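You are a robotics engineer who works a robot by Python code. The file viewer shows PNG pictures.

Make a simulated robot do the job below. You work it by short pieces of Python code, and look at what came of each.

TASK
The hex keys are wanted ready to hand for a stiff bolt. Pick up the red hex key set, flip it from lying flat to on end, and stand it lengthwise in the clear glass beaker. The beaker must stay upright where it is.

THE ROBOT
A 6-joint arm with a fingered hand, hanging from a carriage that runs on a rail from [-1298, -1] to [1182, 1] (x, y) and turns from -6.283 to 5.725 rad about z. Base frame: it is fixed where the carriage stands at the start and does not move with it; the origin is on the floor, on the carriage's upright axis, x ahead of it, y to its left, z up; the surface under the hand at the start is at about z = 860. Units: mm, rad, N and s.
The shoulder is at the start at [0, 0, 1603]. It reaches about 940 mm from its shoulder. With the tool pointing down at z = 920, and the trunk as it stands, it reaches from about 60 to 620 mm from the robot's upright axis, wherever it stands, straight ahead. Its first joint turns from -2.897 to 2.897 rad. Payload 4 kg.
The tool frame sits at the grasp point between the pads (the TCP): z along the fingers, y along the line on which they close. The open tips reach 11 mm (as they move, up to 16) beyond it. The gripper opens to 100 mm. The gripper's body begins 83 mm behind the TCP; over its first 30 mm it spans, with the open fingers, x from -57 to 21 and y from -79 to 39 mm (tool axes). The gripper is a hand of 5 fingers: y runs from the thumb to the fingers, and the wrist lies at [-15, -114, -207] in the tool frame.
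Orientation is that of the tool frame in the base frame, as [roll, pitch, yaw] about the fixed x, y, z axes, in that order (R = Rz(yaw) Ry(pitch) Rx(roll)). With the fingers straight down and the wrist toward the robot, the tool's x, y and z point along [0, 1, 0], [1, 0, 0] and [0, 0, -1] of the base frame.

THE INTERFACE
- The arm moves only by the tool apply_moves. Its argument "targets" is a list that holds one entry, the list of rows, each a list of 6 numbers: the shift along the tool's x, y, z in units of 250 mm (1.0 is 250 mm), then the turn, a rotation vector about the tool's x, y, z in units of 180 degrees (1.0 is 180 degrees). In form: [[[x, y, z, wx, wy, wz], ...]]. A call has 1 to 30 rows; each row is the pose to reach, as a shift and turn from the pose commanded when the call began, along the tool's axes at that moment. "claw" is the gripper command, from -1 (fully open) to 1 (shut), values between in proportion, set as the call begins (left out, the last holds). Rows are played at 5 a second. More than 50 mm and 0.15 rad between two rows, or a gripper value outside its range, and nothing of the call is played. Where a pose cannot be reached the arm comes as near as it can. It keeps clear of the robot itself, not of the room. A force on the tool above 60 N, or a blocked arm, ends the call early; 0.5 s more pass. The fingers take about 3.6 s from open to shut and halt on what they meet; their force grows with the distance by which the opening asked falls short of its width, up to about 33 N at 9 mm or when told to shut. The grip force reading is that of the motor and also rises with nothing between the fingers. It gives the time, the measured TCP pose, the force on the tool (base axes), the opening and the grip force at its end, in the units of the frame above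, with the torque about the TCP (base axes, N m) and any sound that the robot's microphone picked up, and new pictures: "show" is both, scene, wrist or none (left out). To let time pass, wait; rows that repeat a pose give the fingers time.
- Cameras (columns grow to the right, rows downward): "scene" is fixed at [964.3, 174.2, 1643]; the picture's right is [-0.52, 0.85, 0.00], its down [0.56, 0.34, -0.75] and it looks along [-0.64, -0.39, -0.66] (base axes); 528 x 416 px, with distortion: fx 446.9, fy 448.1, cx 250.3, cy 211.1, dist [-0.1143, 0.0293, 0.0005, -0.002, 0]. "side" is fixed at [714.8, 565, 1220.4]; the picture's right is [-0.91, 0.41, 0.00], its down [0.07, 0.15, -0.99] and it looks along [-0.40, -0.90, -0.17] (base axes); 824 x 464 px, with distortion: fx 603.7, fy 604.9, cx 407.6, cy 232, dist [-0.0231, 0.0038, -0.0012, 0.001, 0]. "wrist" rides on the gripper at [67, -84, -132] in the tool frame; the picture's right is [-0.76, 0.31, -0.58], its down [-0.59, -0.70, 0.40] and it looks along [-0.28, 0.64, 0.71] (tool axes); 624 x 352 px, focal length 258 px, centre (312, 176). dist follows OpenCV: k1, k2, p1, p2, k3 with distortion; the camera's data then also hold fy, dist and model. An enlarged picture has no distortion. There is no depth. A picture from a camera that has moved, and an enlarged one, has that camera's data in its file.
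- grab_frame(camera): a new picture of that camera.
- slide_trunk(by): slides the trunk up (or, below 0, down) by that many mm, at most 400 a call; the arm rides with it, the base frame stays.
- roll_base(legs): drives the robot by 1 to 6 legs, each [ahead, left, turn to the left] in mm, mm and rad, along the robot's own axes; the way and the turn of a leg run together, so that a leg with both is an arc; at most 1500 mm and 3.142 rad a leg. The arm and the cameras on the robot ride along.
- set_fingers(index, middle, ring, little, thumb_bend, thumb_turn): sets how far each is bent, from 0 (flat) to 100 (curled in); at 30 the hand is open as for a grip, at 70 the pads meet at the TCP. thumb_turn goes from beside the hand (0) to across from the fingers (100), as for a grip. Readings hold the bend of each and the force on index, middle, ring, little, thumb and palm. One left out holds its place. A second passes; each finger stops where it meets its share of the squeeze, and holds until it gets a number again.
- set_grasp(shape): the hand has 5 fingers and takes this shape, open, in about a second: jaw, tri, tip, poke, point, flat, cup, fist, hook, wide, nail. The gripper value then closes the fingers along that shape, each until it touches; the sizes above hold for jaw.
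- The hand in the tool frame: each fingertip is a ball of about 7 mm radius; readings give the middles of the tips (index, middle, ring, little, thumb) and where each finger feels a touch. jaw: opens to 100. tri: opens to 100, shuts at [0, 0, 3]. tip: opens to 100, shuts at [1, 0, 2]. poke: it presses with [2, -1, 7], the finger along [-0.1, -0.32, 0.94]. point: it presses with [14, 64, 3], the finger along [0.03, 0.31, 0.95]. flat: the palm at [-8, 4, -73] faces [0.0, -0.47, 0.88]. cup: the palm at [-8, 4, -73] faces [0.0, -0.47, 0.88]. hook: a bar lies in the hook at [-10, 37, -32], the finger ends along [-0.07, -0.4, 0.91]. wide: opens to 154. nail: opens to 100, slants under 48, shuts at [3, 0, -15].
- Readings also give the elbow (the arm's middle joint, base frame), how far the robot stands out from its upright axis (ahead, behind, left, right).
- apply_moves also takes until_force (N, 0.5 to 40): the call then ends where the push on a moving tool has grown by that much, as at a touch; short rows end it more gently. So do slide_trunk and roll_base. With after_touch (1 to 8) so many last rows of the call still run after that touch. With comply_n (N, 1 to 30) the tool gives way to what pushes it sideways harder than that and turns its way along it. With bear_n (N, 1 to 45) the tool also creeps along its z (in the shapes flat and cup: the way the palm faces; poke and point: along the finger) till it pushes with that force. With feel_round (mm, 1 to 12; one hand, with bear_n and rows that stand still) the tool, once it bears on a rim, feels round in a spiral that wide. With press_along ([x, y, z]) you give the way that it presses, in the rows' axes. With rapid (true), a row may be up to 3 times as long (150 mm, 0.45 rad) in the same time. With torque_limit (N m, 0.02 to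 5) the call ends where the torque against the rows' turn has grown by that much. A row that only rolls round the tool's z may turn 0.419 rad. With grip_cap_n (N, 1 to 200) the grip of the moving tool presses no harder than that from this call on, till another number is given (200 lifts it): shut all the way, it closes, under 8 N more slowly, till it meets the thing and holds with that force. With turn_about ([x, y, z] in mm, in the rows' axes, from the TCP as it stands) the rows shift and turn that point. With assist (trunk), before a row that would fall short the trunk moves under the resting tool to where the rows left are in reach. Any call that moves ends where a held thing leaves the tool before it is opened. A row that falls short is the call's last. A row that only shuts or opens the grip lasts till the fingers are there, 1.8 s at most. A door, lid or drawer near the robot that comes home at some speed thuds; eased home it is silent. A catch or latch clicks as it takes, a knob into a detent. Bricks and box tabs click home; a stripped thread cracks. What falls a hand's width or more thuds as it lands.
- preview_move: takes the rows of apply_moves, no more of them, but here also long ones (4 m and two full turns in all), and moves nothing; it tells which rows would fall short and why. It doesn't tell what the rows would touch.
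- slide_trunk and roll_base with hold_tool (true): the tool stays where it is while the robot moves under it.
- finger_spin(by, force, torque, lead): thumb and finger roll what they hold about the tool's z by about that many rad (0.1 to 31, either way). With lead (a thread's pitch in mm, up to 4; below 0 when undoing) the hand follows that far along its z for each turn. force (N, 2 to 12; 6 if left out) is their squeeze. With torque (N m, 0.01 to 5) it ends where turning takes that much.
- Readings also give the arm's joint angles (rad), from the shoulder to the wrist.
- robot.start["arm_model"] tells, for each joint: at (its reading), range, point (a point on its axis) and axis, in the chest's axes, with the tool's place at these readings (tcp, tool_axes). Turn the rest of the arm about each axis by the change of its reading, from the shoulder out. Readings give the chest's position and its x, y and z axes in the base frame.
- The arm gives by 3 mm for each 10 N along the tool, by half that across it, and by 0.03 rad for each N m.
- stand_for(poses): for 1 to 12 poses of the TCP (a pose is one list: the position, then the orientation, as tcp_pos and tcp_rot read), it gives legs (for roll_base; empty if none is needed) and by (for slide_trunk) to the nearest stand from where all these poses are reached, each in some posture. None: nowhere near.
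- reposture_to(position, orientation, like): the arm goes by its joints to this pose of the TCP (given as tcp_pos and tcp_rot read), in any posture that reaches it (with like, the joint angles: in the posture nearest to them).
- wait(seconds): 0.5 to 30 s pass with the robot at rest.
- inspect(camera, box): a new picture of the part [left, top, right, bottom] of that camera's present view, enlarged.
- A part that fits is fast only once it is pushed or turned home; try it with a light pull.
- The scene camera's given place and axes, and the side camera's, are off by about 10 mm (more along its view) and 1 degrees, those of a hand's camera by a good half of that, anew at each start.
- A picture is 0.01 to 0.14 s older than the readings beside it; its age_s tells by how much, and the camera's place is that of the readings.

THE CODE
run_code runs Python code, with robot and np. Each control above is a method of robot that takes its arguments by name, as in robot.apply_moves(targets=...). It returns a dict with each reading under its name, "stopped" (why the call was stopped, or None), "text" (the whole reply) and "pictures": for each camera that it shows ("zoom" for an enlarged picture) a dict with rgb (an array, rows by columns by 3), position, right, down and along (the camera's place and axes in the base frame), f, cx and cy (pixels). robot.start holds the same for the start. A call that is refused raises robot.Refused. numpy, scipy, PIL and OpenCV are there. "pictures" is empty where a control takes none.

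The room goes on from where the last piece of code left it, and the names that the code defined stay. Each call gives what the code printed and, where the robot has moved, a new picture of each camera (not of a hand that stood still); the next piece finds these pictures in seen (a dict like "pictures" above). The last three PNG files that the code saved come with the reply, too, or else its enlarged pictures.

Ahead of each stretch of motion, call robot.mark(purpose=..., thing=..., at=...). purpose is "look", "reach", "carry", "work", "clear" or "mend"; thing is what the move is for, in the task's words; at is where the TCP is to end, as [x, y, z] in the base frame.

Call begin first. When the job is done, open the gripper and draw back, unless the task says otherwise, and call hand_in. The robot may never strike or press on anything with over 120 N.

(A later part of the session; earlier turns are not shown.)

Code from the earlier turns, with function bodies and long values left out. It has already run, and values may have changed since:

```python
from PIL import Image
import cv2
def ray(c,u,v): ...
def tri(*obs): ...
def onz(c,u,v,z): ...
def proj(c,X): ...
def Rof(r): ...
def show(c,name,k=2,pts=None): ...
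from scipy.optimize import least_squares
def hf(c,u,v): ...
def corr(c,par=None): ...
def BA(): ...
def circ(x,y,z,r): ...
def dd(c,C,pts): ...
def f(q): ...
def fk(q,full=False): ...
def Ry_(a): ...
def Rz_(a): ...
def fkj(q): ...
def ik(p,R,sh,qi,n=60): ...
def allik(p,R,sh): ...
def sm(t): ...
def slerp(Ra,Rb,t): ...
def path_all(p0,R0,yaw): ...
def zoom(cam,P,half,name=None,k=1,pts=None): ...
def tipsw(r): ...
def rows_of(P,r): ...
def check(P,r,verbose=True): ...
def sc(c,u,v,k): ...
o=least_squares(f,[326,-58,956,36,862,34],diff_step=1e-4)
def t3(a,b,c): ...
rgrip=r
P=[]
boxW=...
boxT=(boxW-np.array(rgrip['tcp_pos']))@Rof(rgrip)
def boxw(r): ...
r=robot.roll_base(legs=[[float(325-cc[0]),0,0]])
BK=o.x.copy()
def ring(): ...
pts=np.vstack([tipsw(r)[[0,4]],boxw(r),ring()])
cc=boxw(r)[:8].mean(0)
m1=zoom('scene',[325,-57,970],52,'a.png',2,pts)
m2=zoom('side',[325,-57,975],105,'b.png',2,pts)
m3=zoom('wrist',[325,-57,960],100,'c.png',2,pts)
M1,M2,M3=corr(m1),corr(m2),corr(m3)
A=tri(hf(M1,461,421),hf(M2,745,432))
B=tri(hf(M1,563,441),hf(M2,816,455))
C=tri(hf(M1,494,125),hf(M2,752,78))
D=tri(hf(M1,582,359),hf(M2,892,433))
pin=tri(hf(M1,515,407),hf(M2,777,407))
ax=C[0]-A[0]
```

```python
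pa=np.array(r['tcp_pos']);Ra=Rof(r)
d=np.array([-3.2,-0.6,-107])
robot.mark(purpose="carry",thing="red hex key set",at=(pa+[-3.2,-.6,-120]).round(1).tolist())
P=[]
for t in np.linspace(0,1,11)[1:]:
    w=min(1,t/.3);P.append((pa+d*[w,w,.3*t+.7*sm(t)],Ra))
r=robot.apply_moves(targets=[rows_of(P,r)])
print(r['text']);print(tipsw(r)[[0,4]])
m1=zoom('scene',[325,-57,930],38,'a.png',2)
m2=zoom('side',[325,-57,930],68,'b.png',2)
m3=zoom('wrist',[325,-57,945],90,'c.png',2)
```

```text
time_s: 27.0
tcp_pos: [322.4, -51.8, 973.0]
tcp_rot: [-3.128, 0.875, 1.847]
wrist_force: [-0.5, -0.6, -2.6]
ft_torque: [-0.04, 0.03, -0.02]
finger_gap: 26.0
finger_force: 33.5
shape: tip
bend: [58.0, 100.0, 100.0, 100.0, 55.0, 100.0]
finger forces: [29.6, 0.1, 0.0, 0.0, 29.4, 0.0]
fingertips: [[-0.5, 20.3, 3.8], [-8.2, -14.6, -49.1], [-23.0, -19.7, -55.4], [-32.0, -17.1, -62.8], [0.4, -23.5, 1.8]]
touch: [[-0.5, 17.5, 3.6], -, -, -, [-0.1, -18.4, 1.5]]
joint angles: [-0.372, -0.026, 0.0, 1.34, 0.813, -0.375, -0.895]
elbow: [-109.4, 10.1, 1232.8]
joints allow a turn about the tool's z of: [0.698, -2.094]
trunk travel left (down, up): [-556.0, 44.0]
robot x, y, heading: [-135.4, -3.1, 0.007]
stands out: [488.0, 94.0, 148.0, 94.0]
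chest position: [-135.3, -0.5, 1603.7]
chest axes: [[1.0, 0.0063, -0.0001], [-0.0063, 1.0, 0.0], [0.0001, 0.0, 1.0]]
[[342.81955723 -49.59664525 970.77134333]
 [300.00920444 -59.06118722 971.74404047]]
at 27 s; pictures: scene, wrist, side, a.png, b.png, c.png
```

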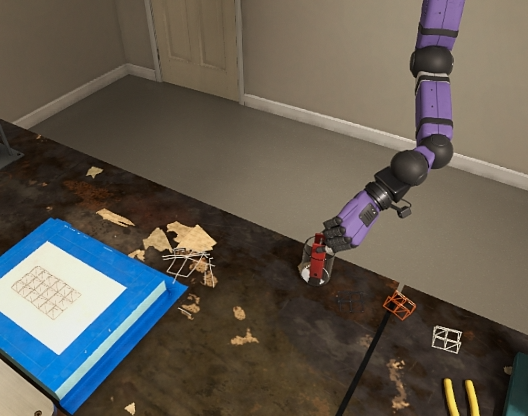

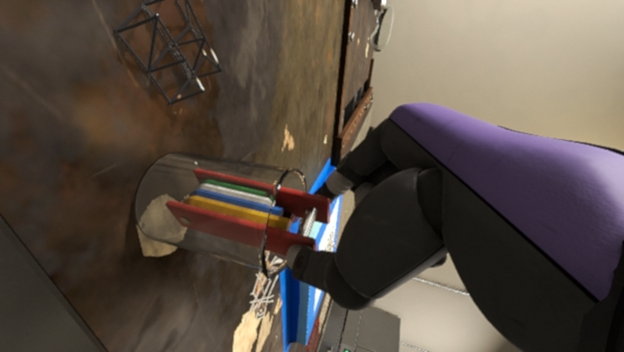

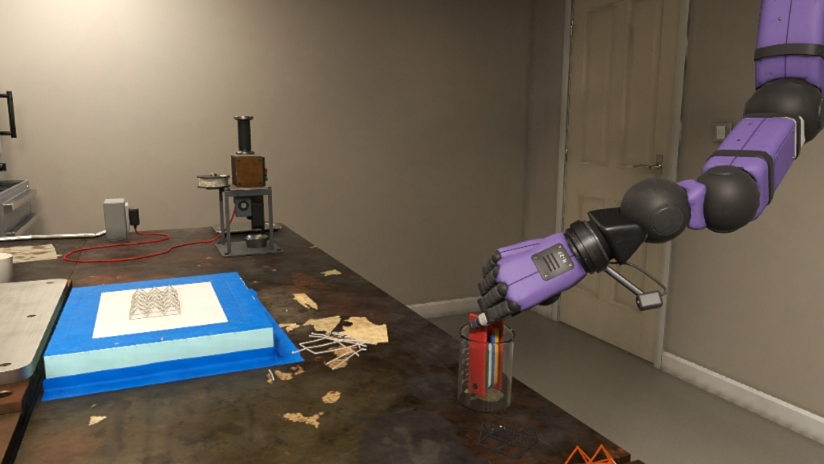

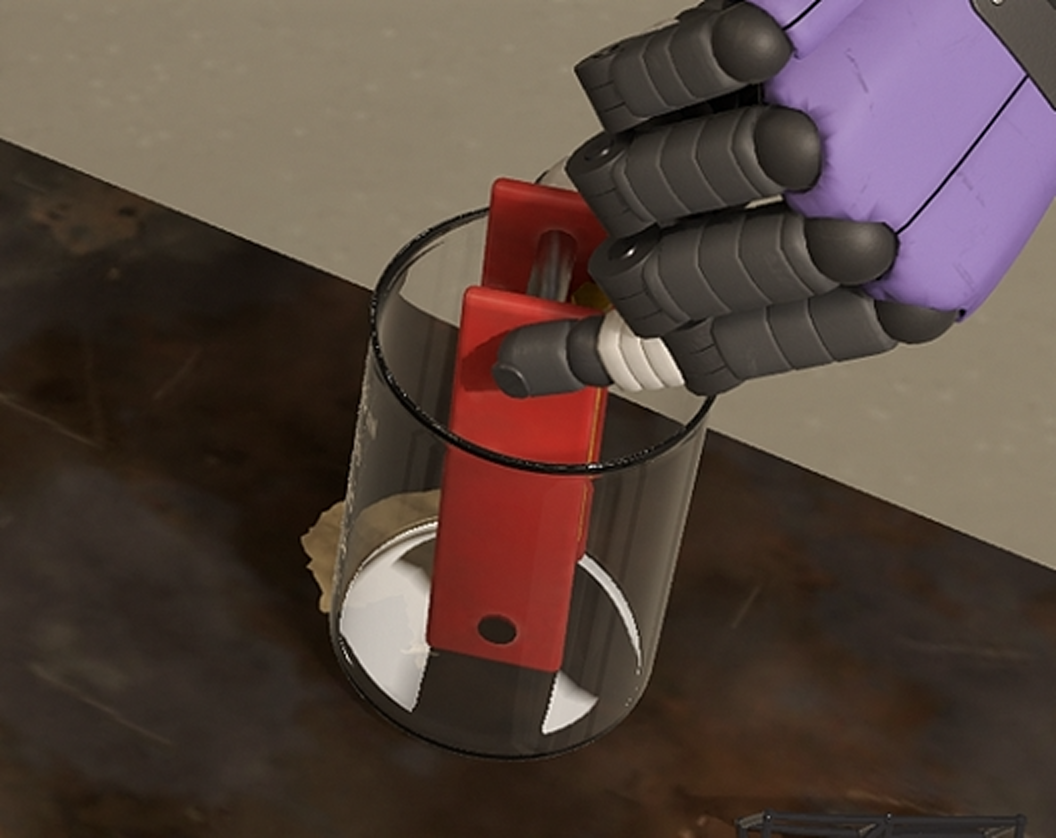

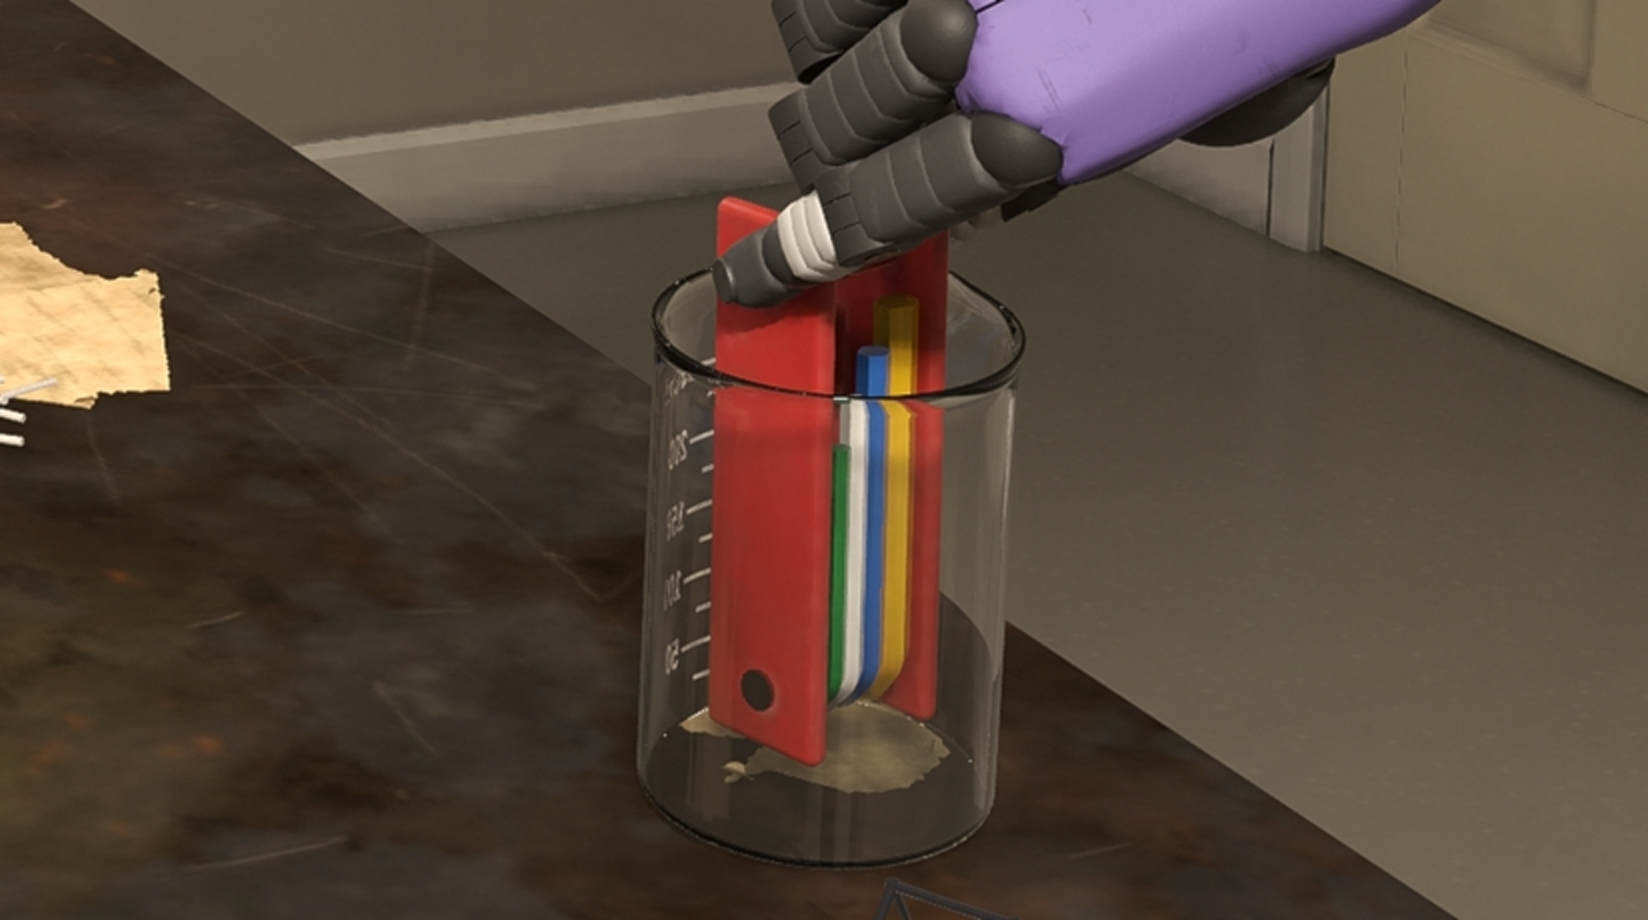

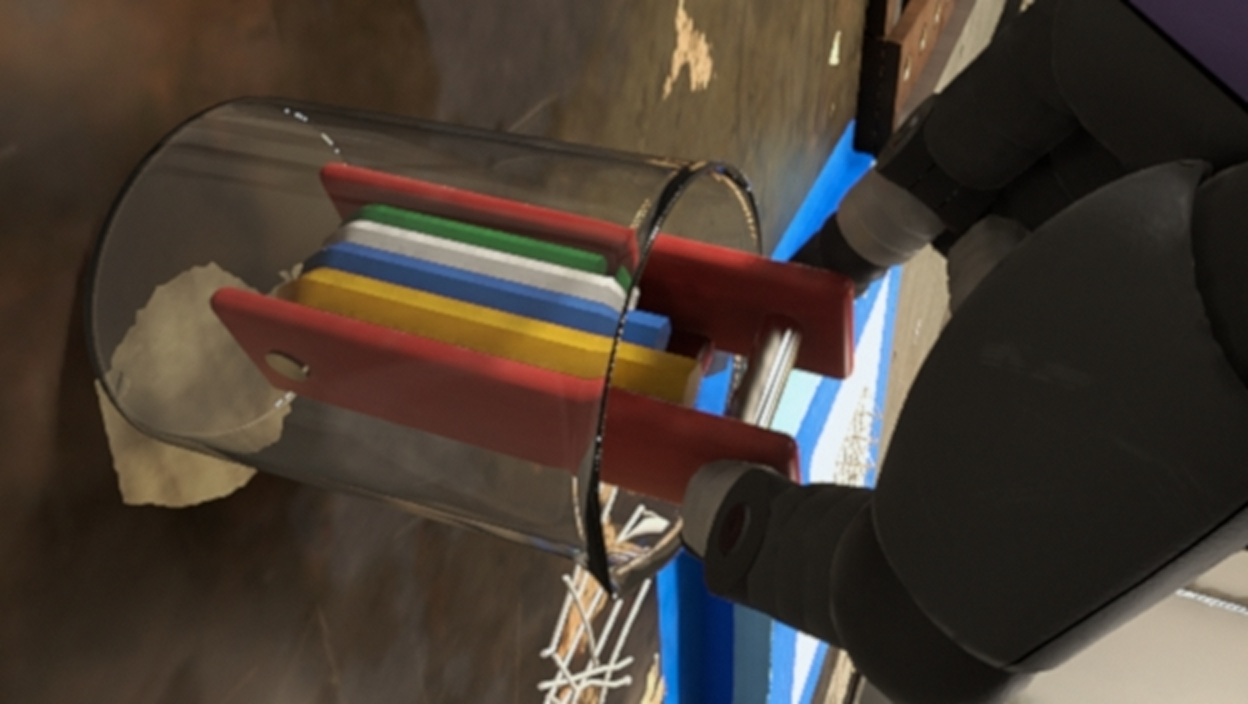

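```python
M1,M2=corr(m1),corr(m2)
A=tri(hf(M1,428,645),hf(M2,710,719));B=tri(hf(M1,558,671),hf(M2,820,767));print(A,B)
e=(B[0]-A[0]);e/=np.linalg.norm(e);print('centre',(A[0]+B[0])/2+16.2*np.array([-e[1],e[0],0]))
pa=np.array(r['tcp_pos']);Ra=Rof(r)
P=[(pa+[2.0*min(1,z/6),1.0*min(1,z/6),-z],Ra) for z in (2.5,5,7,9,10.5,11.5,12.5,13.5,14.5,15.5)]
r=robot.apply_moves(targets=[rows_of(P,r)],until_force=3)
print(r['text']);print(tipsw(r)[[0,4]])
m1=zoom('scene',[325,-57,930],38,'a.png',2)
m2=zoom('side',[325,-57,930],68,'b.png',2)
m3=zoom('wrist',[325,-57,945],90,'c.png',2)
```

```text
(array([344.9, -65.7, 877.5]), [0.7, 0.7]) (array([336.4, -39.7, 877. ]), [1.1, 1.1])
centre [325.25454743 -57.73312873 877.25      ]
time_s: 29.0
tcp_pos: [325.8, -50.7, 963.4]
tcp_rot: [-3.128, 0.875, 1.847]
wrist_force: [-0.2, -0.5, 0.9]
ft_torque: [-0.01, 0.04, 0.02]
finger_gap: 25.8
finger_force: 33.0
shape: tip
bend: [58.0, 100.0, 100.0, 100.0, 58.0, 100.0]
finger forces: [28.9, 0.0, 0.0, 0.0, 28.7, 0.1]
fingertips: [[-0.7, 20.8, 3.6], [-8.2, -14.6, -49.1], [-23.0, -19.7, -55.4], [-32.0, -17.1, -62.8], [-2.0, -23.2, 2.1]]
touch: [[-0.6, 17.6, 3.7], -, -, -, [-0.8, -19.9, 2.3]]
joint angles: [-0.37, -0.009, 0.0, 1.286, 0.803, -0.351, -0.867]
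elbow: [-102.8, 10.9, 1230.5]
joints allow a turn about the tool's z of: [0.698, -2.094]
trunk travel left (down, up): [-556.0, 44.0]
robot x, y, heading: [-135.4, -3.1, 0.007]
stands out: [491.0, 94.0, 149.0, 94.0]
chest position: [-135.2, -0.5, 1603.7]
chest axes: [[1.0, 0.0063, 0.0], [-0.0063, 1.0, 0.0], [0.0, 0.0, 1.0]]
stopped in row 7: the force on the tool changed by as much as was asked; the commanded pose now lies on the row's line, as far along as the tool got
[[346.69770142 -48.34024613 961.44868327]
 [304.17705319 -59.58510523 963.79124981]]
at 29 s; pictures: scene, wrist, side, a.png, b.png, c.png
```

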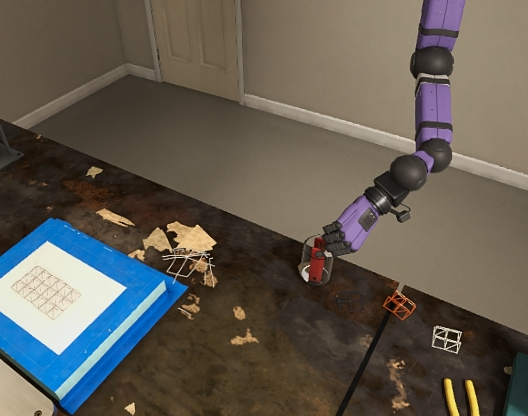

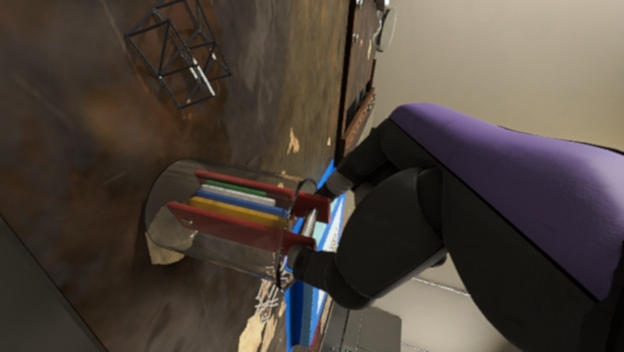

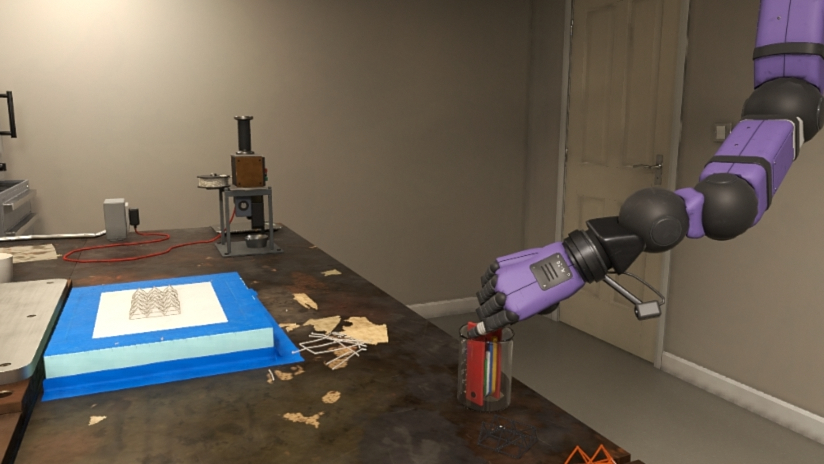

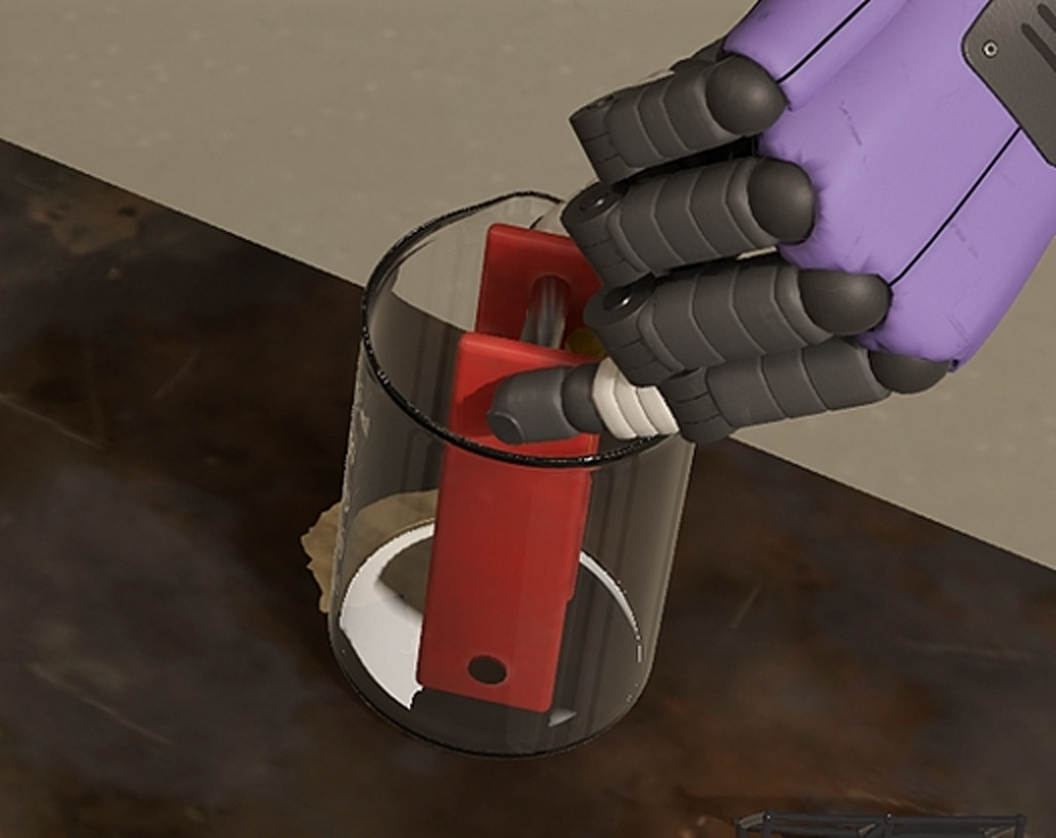

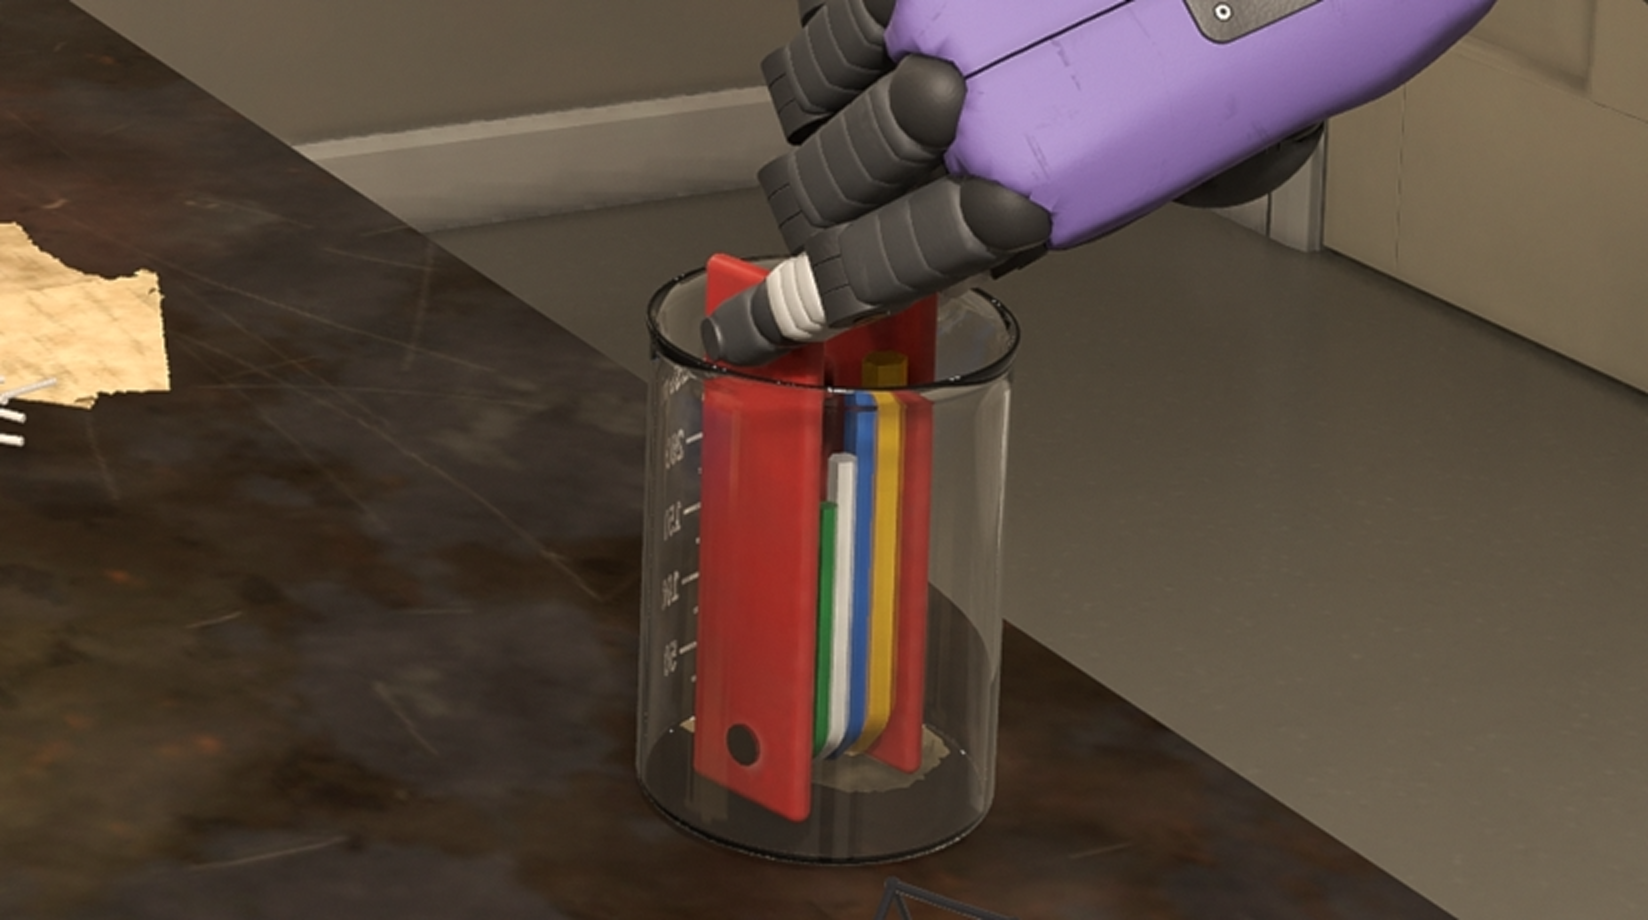

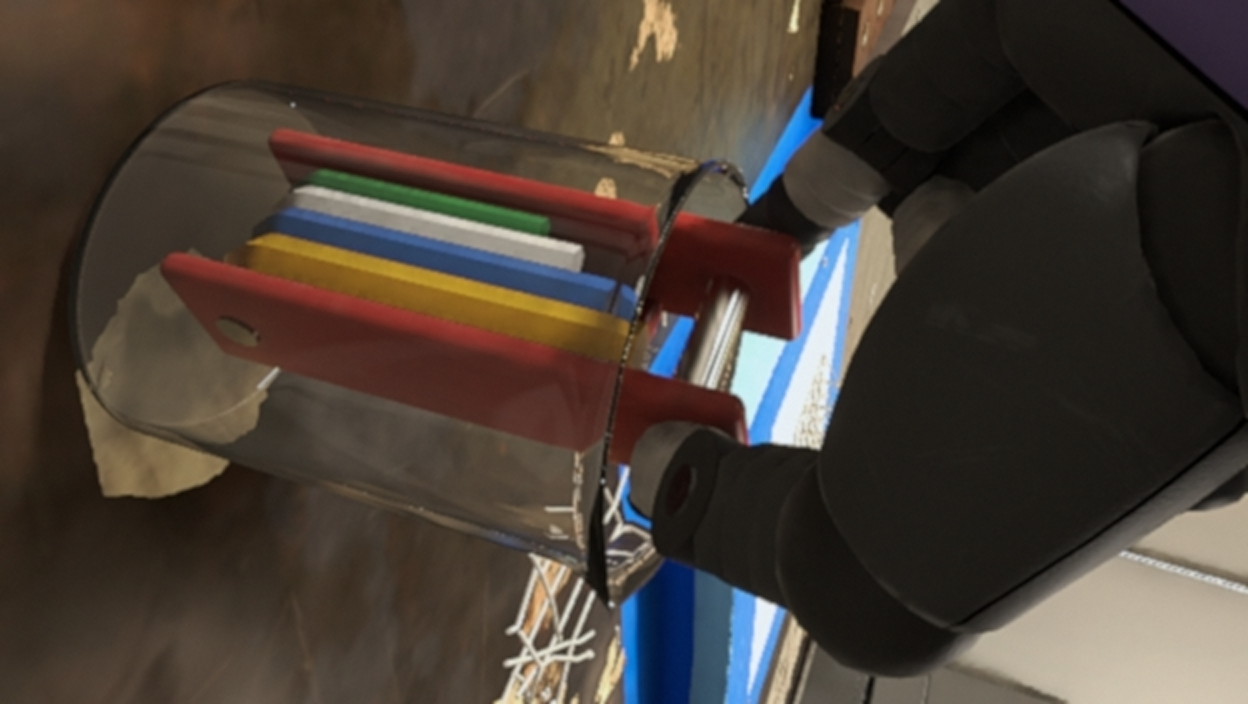

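```python
M1,M2=corr(m1),corr(m2)
A=tri(hf(M1,418,685),hf(M2,695,772));B=tri(hf(M1,548,712),hf(M2,805,823));print(A,B)
m1=zoom('scene',[325,-57,930],38,'a.png',2)
m2=zoom('side',[325,-57,930],68,'b.png',2)
m3=zoom('wrist',[318,-57,958],62,'c.png',2)
im=np.array(Image.open('c.png')).astype(float);Image.fromarray((255*(im/255)**.6).astype(np.uint8)).save('c.png')
print(robot.grab_frame(camera='wrist')['text'])
```

```text
(array([347.7, -65.9, 867.1]), [0.5, 0.5]) (array([339.2, -39.8, 866.4]), [0.9, 0.9])
taken
at 29 s; pictures: a.png, b.png, c.png
```

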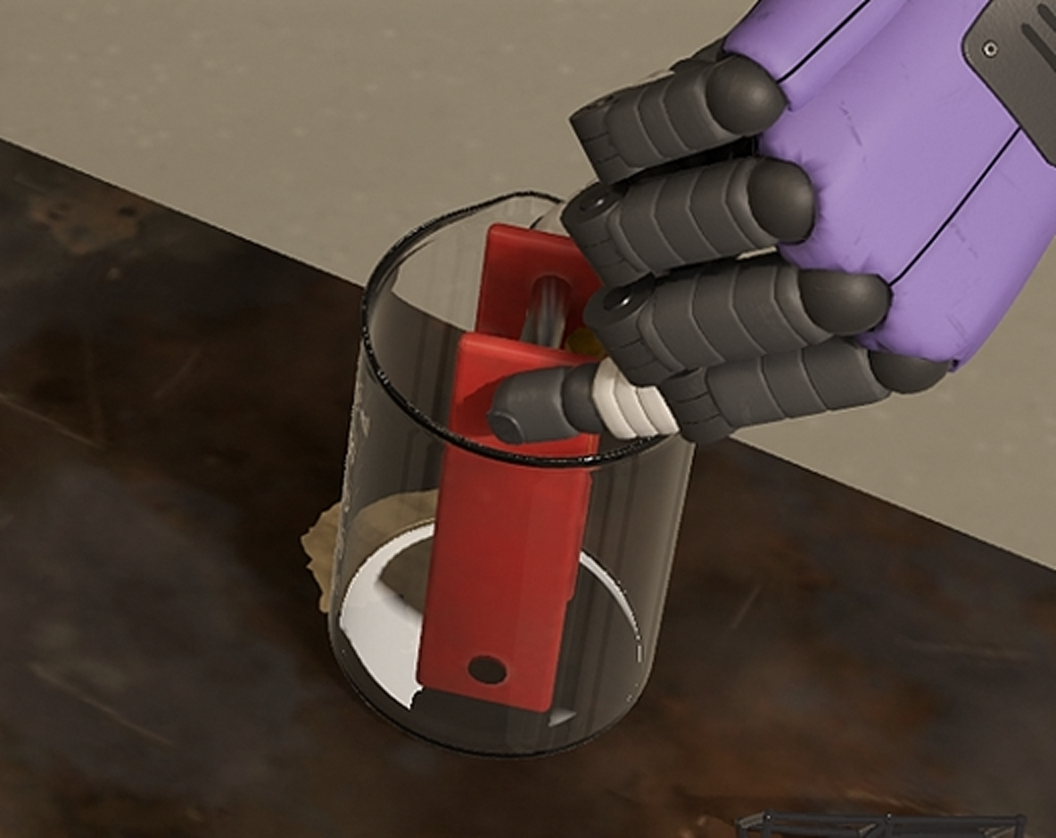

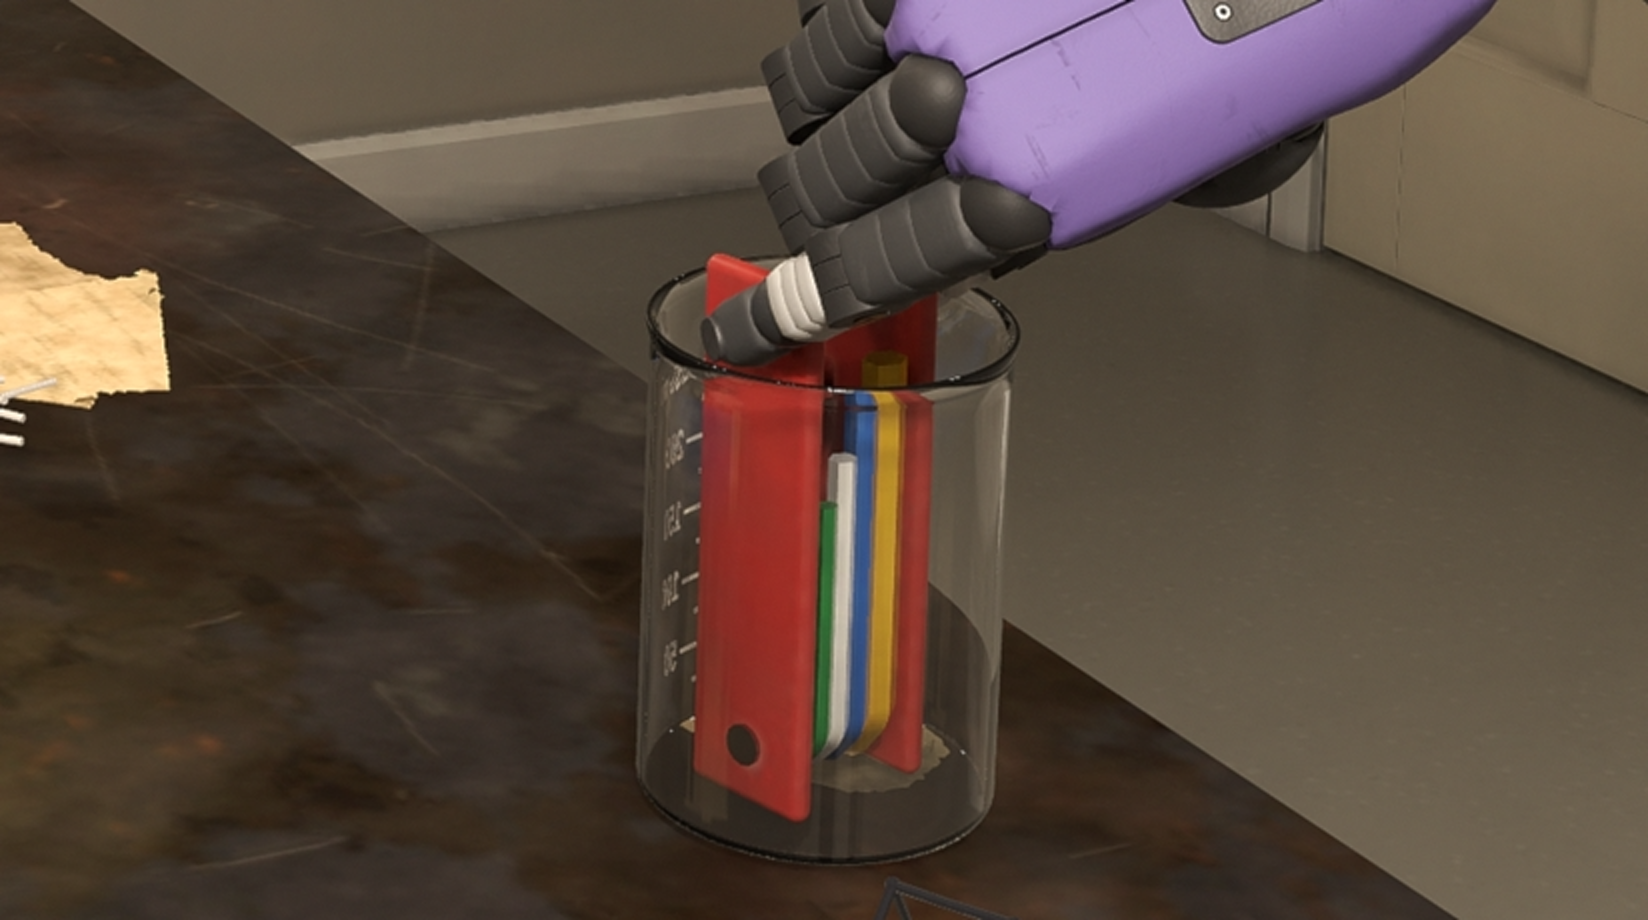

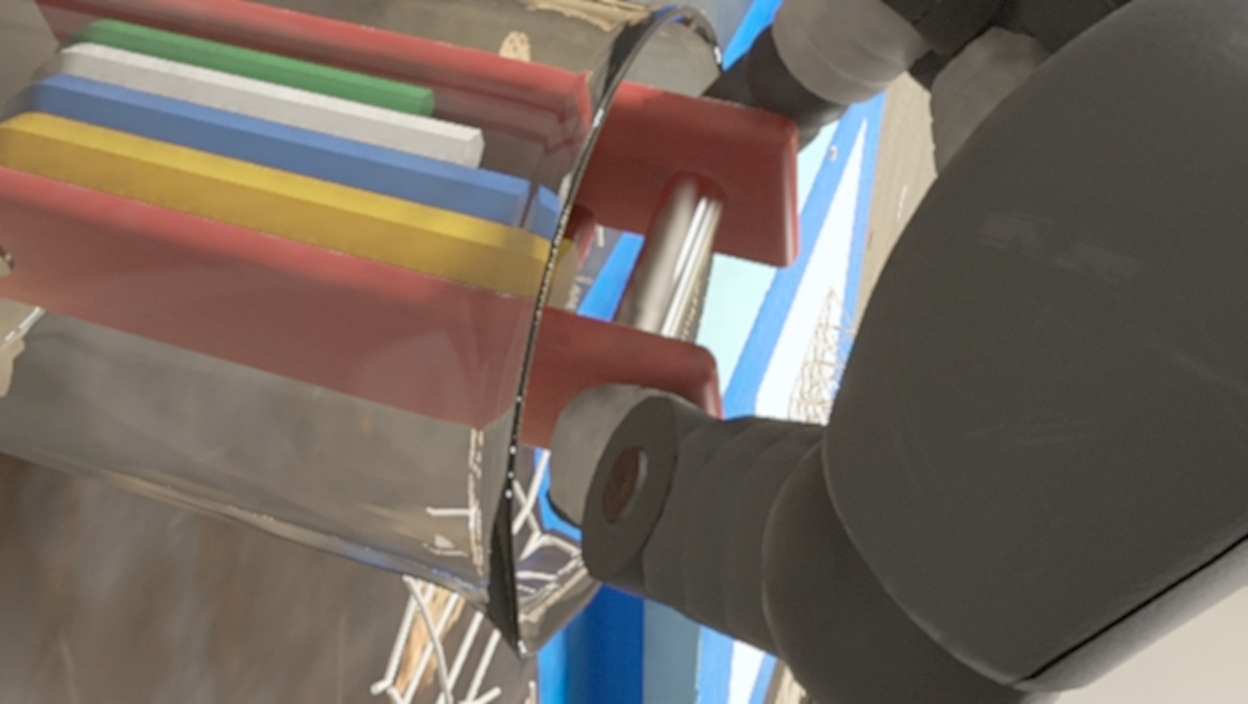

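```python
pa=np.array(r['tcp_pos']);Ra=Rof(r)
pend=pa+[-25,55,140]
robot.mark(purpose="clear",thing="red hex key set",at=pend.round(0).tolist())
P=[(pa+d,Ra) for d in ([-.4,.2,.5],[-.9,.4,1.1],[-1.4,.6,1.8],[-1.8,.7,2.5],[-2,.8,3.2])]
r=robot.apply_moves(targets=[rows_of(P,r)],claw=0.19)
print(r['text']);print(tipsw(r)[[0,4]])
m1=zoom('scene',[325,-57,930],38,'a.png',2)
m2=zoom('side',[325,-57,930],68,'b.png',2)
m3=zoom('wrist',[325,-57,945],90,'c.png',2)
```

```text
time_s: 31.1
tcp_pos: [323.2, -50.6, 965.4]
tcp_rot: [-3.128, 0.875, 1.847]
wrist_force: [0.4, -0.1, 0.0]
ft_torque: [0.0, 0.01, 0.01]
finger_gap: 40.2
finger_force: 0.1
shape: tip
bend: [53.0, 91.0, 94.0, 96.0, 55.0, 100.0]
finger forces: [0.0, 0.0, 0.0, 0.1, 0.0, 0.0]
fingertips: [[0.2, 27.1, 4.0], [-8.7, -11.8, -32.3], [-23.5, -17.5, -40.5], [-33.1, -16.8, -49.0], [0.1, -27.5, 2.5]]
joint angles: [-0.379, -0.017, 0.0, 1.306, 0.812, -0.36, -0.873]
elbow: [-109.0, 10.5, 1234.4]
joints allow a turn about the tool's z of: [0.698, -2.094]
trunk travel left (down, up): [-556.0, 44.0]
robot x, y, heading: [-135.4, -3.1, 0.007]
stands out: [496.0, 94.0, 150.0, 94.0]
chest position: [-135.2, -0.5, 1603.7]
chest axes: [[1.0, 0.0063, 0.0], [-0.0063, 1.0, 0.0], [0.0, 0.0, 1.0]]
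[[350.0974442  -46.32740128 962.44662981]
 [297.13958187 -59.616232   963.96049749]]
at 31 s; pictures: scene, wrist, side, a.png, b.png, c.png
```

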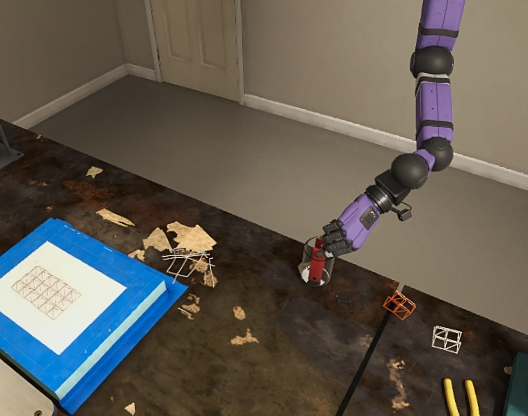

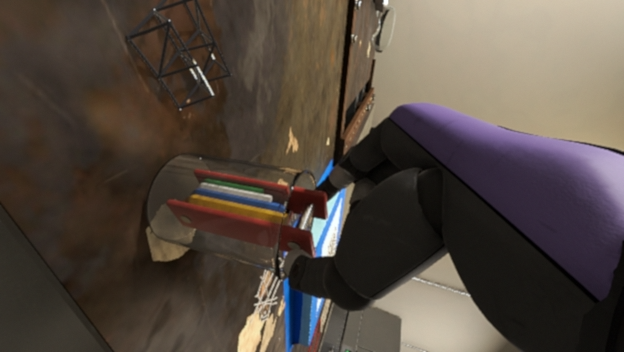

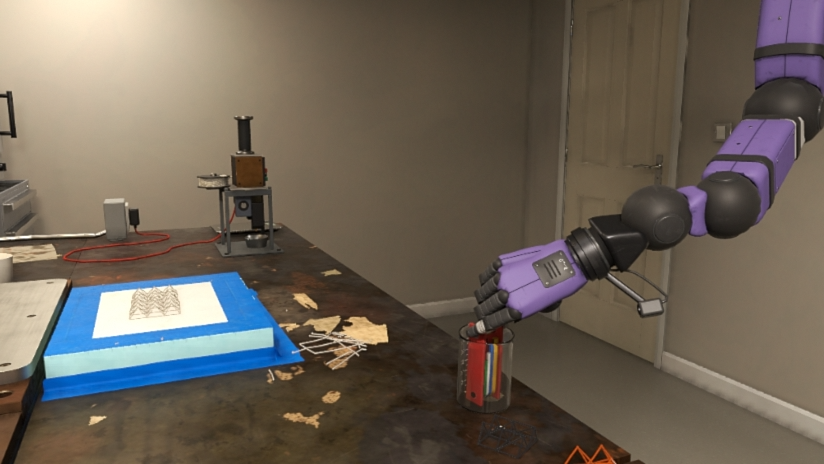

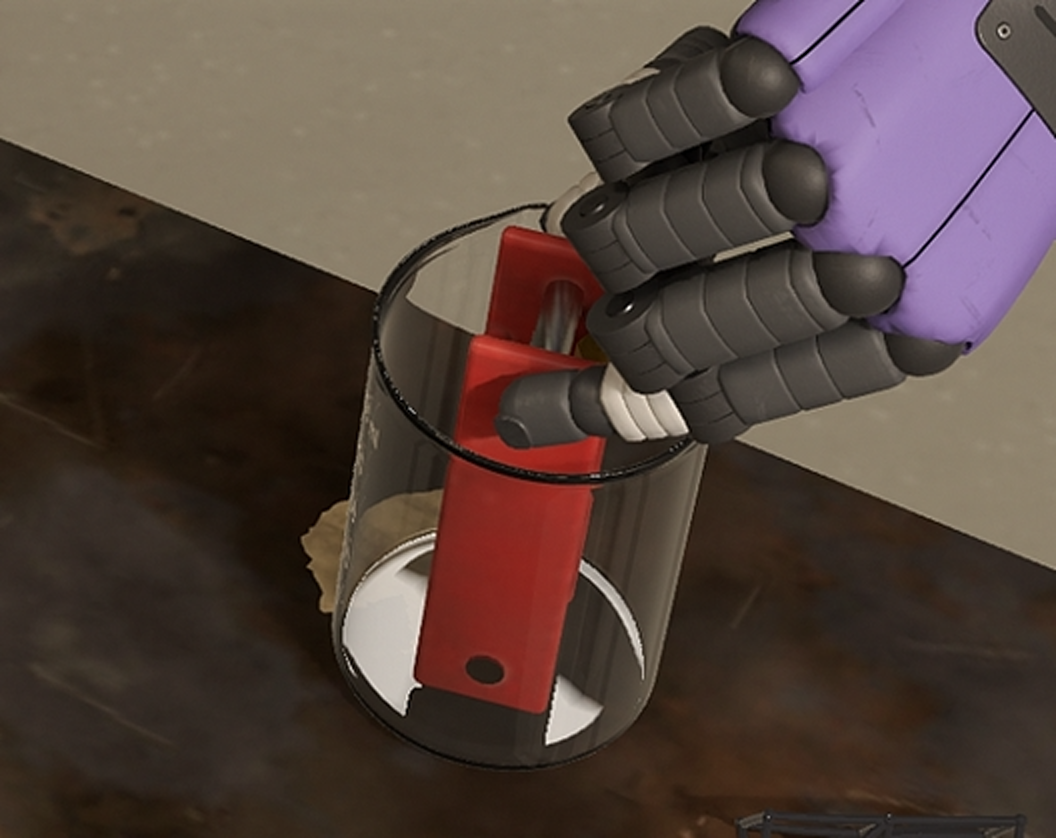

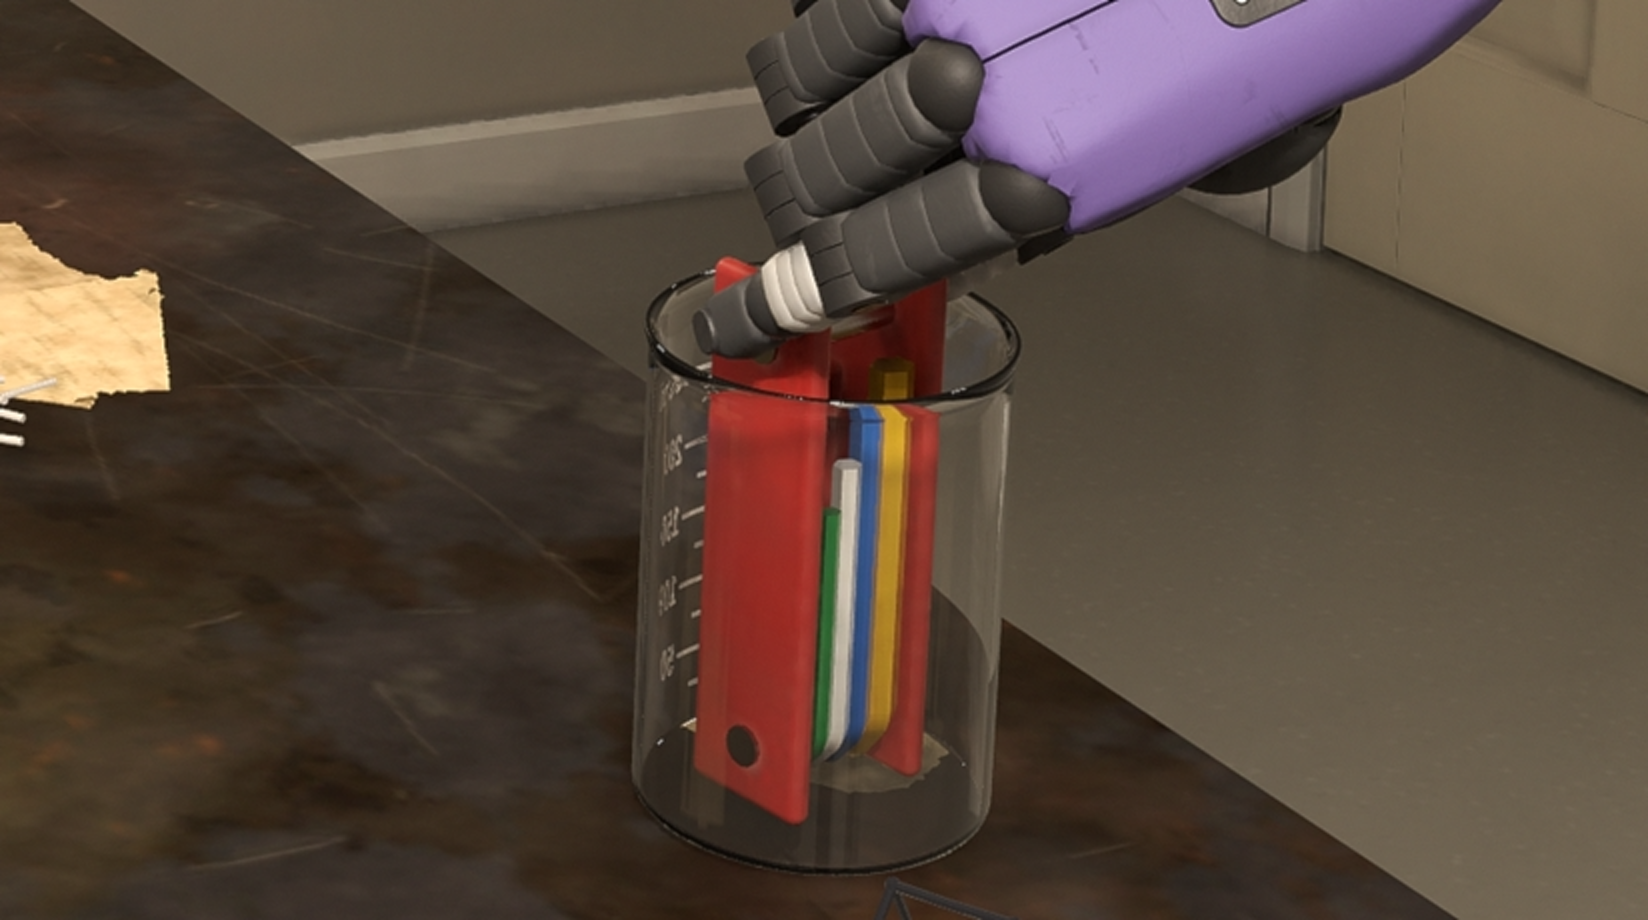

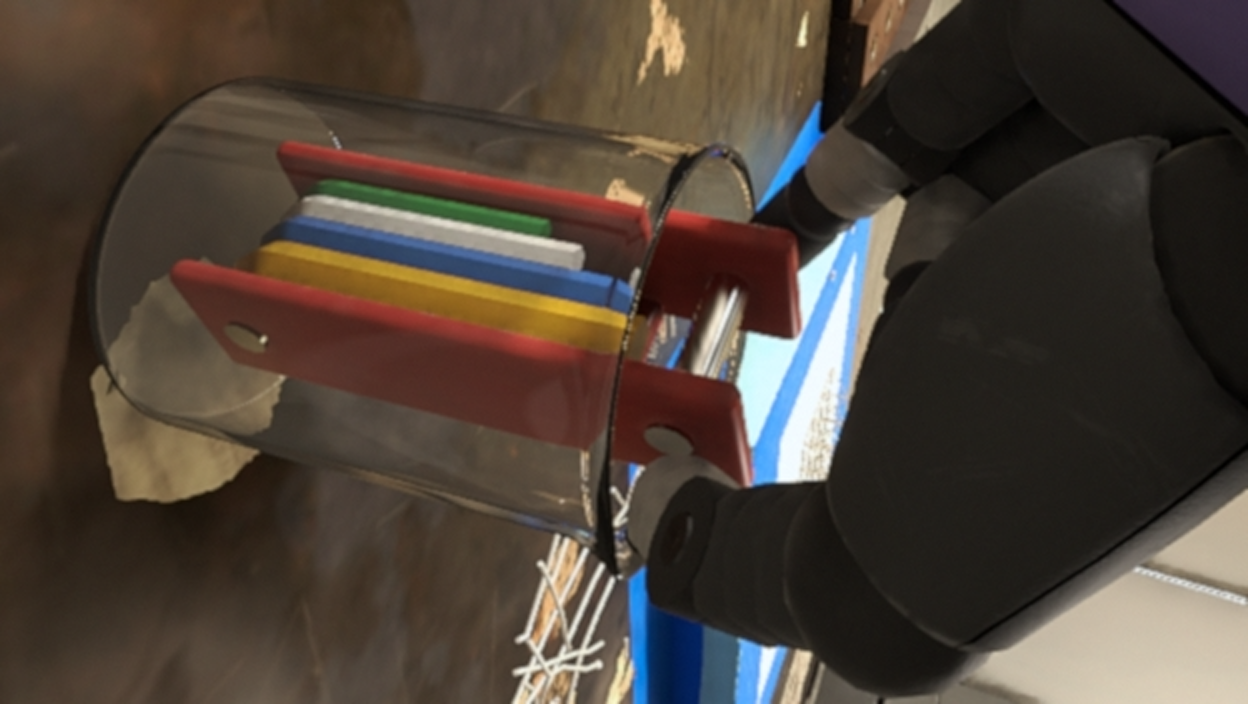

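```python
pa=np.array(r['tcp_pos']);Ra=Rof(r)
P=[(pa+d,Ra) for d in ([0,1,11],[-1,4,27],[-3,9,46],[-7,17,66],[-12,27,86],[-17,37,105],[-21,46,121],[-24,52,132],[-25,55,138])]
r=robot.apply_moves(targets=[rows_of(P,r)],claw=-1.0)
print(r['text'])
m1=zoom('scene',[325,-57,930],38,'a.png',2)
m2=zoom('side',[325,-57,930],68,'b.png',2)
```

```text
time_s: 33.3
tcp_pos: [298.0, 4.1, 1102.9]
tcp_rot: [-3.131, 0.875, 1.845]
wrist_force: [0.4, -0.2, 0.7]
ft_torque: [-0.04, -0.02, 0.0]
finger_gap: 99.6
finger_force: 0.2
shape: tip
bend: [30.0, 91.0, 94.0, 96.0, 27.0, 98.0]
finger forces: [0.0, 0.0, 0.0, 0.1, 0.0, 0.0]
fingertips: [[1.2, 54.7, 0.0], [-8.8, -11.4, -32.2], [-23.5, -17.5, -40.5], [-33.1, -16.8, -49.0], [0.2, -58.0, 3.4]]
joint angles: [-0.634, -0.03, 0.0, 1.801, 1.295, -0.611, -1.339]
elbow: [-113.4, 16.5, 1229.7]
joints allow a turn about the tool's z of: [0.349, -0.524]
trunk travel left (down, up): [-556.0, 44.0]
robot x, y, heading: [-135.4, -3.1, 0.007]
stands out: [497.0, 99.0, 222.0, 99.0]
chest position: [-135.2, -0.5, 1603.7]
chest axes: [[1.0, 0.0063, 0.0001], [-0.0063, 1.0, 0.0], [-0.0001, 0.0, 1.0]]
at 33 s; pictures: scene, wrist, side, a.png, b.png
```

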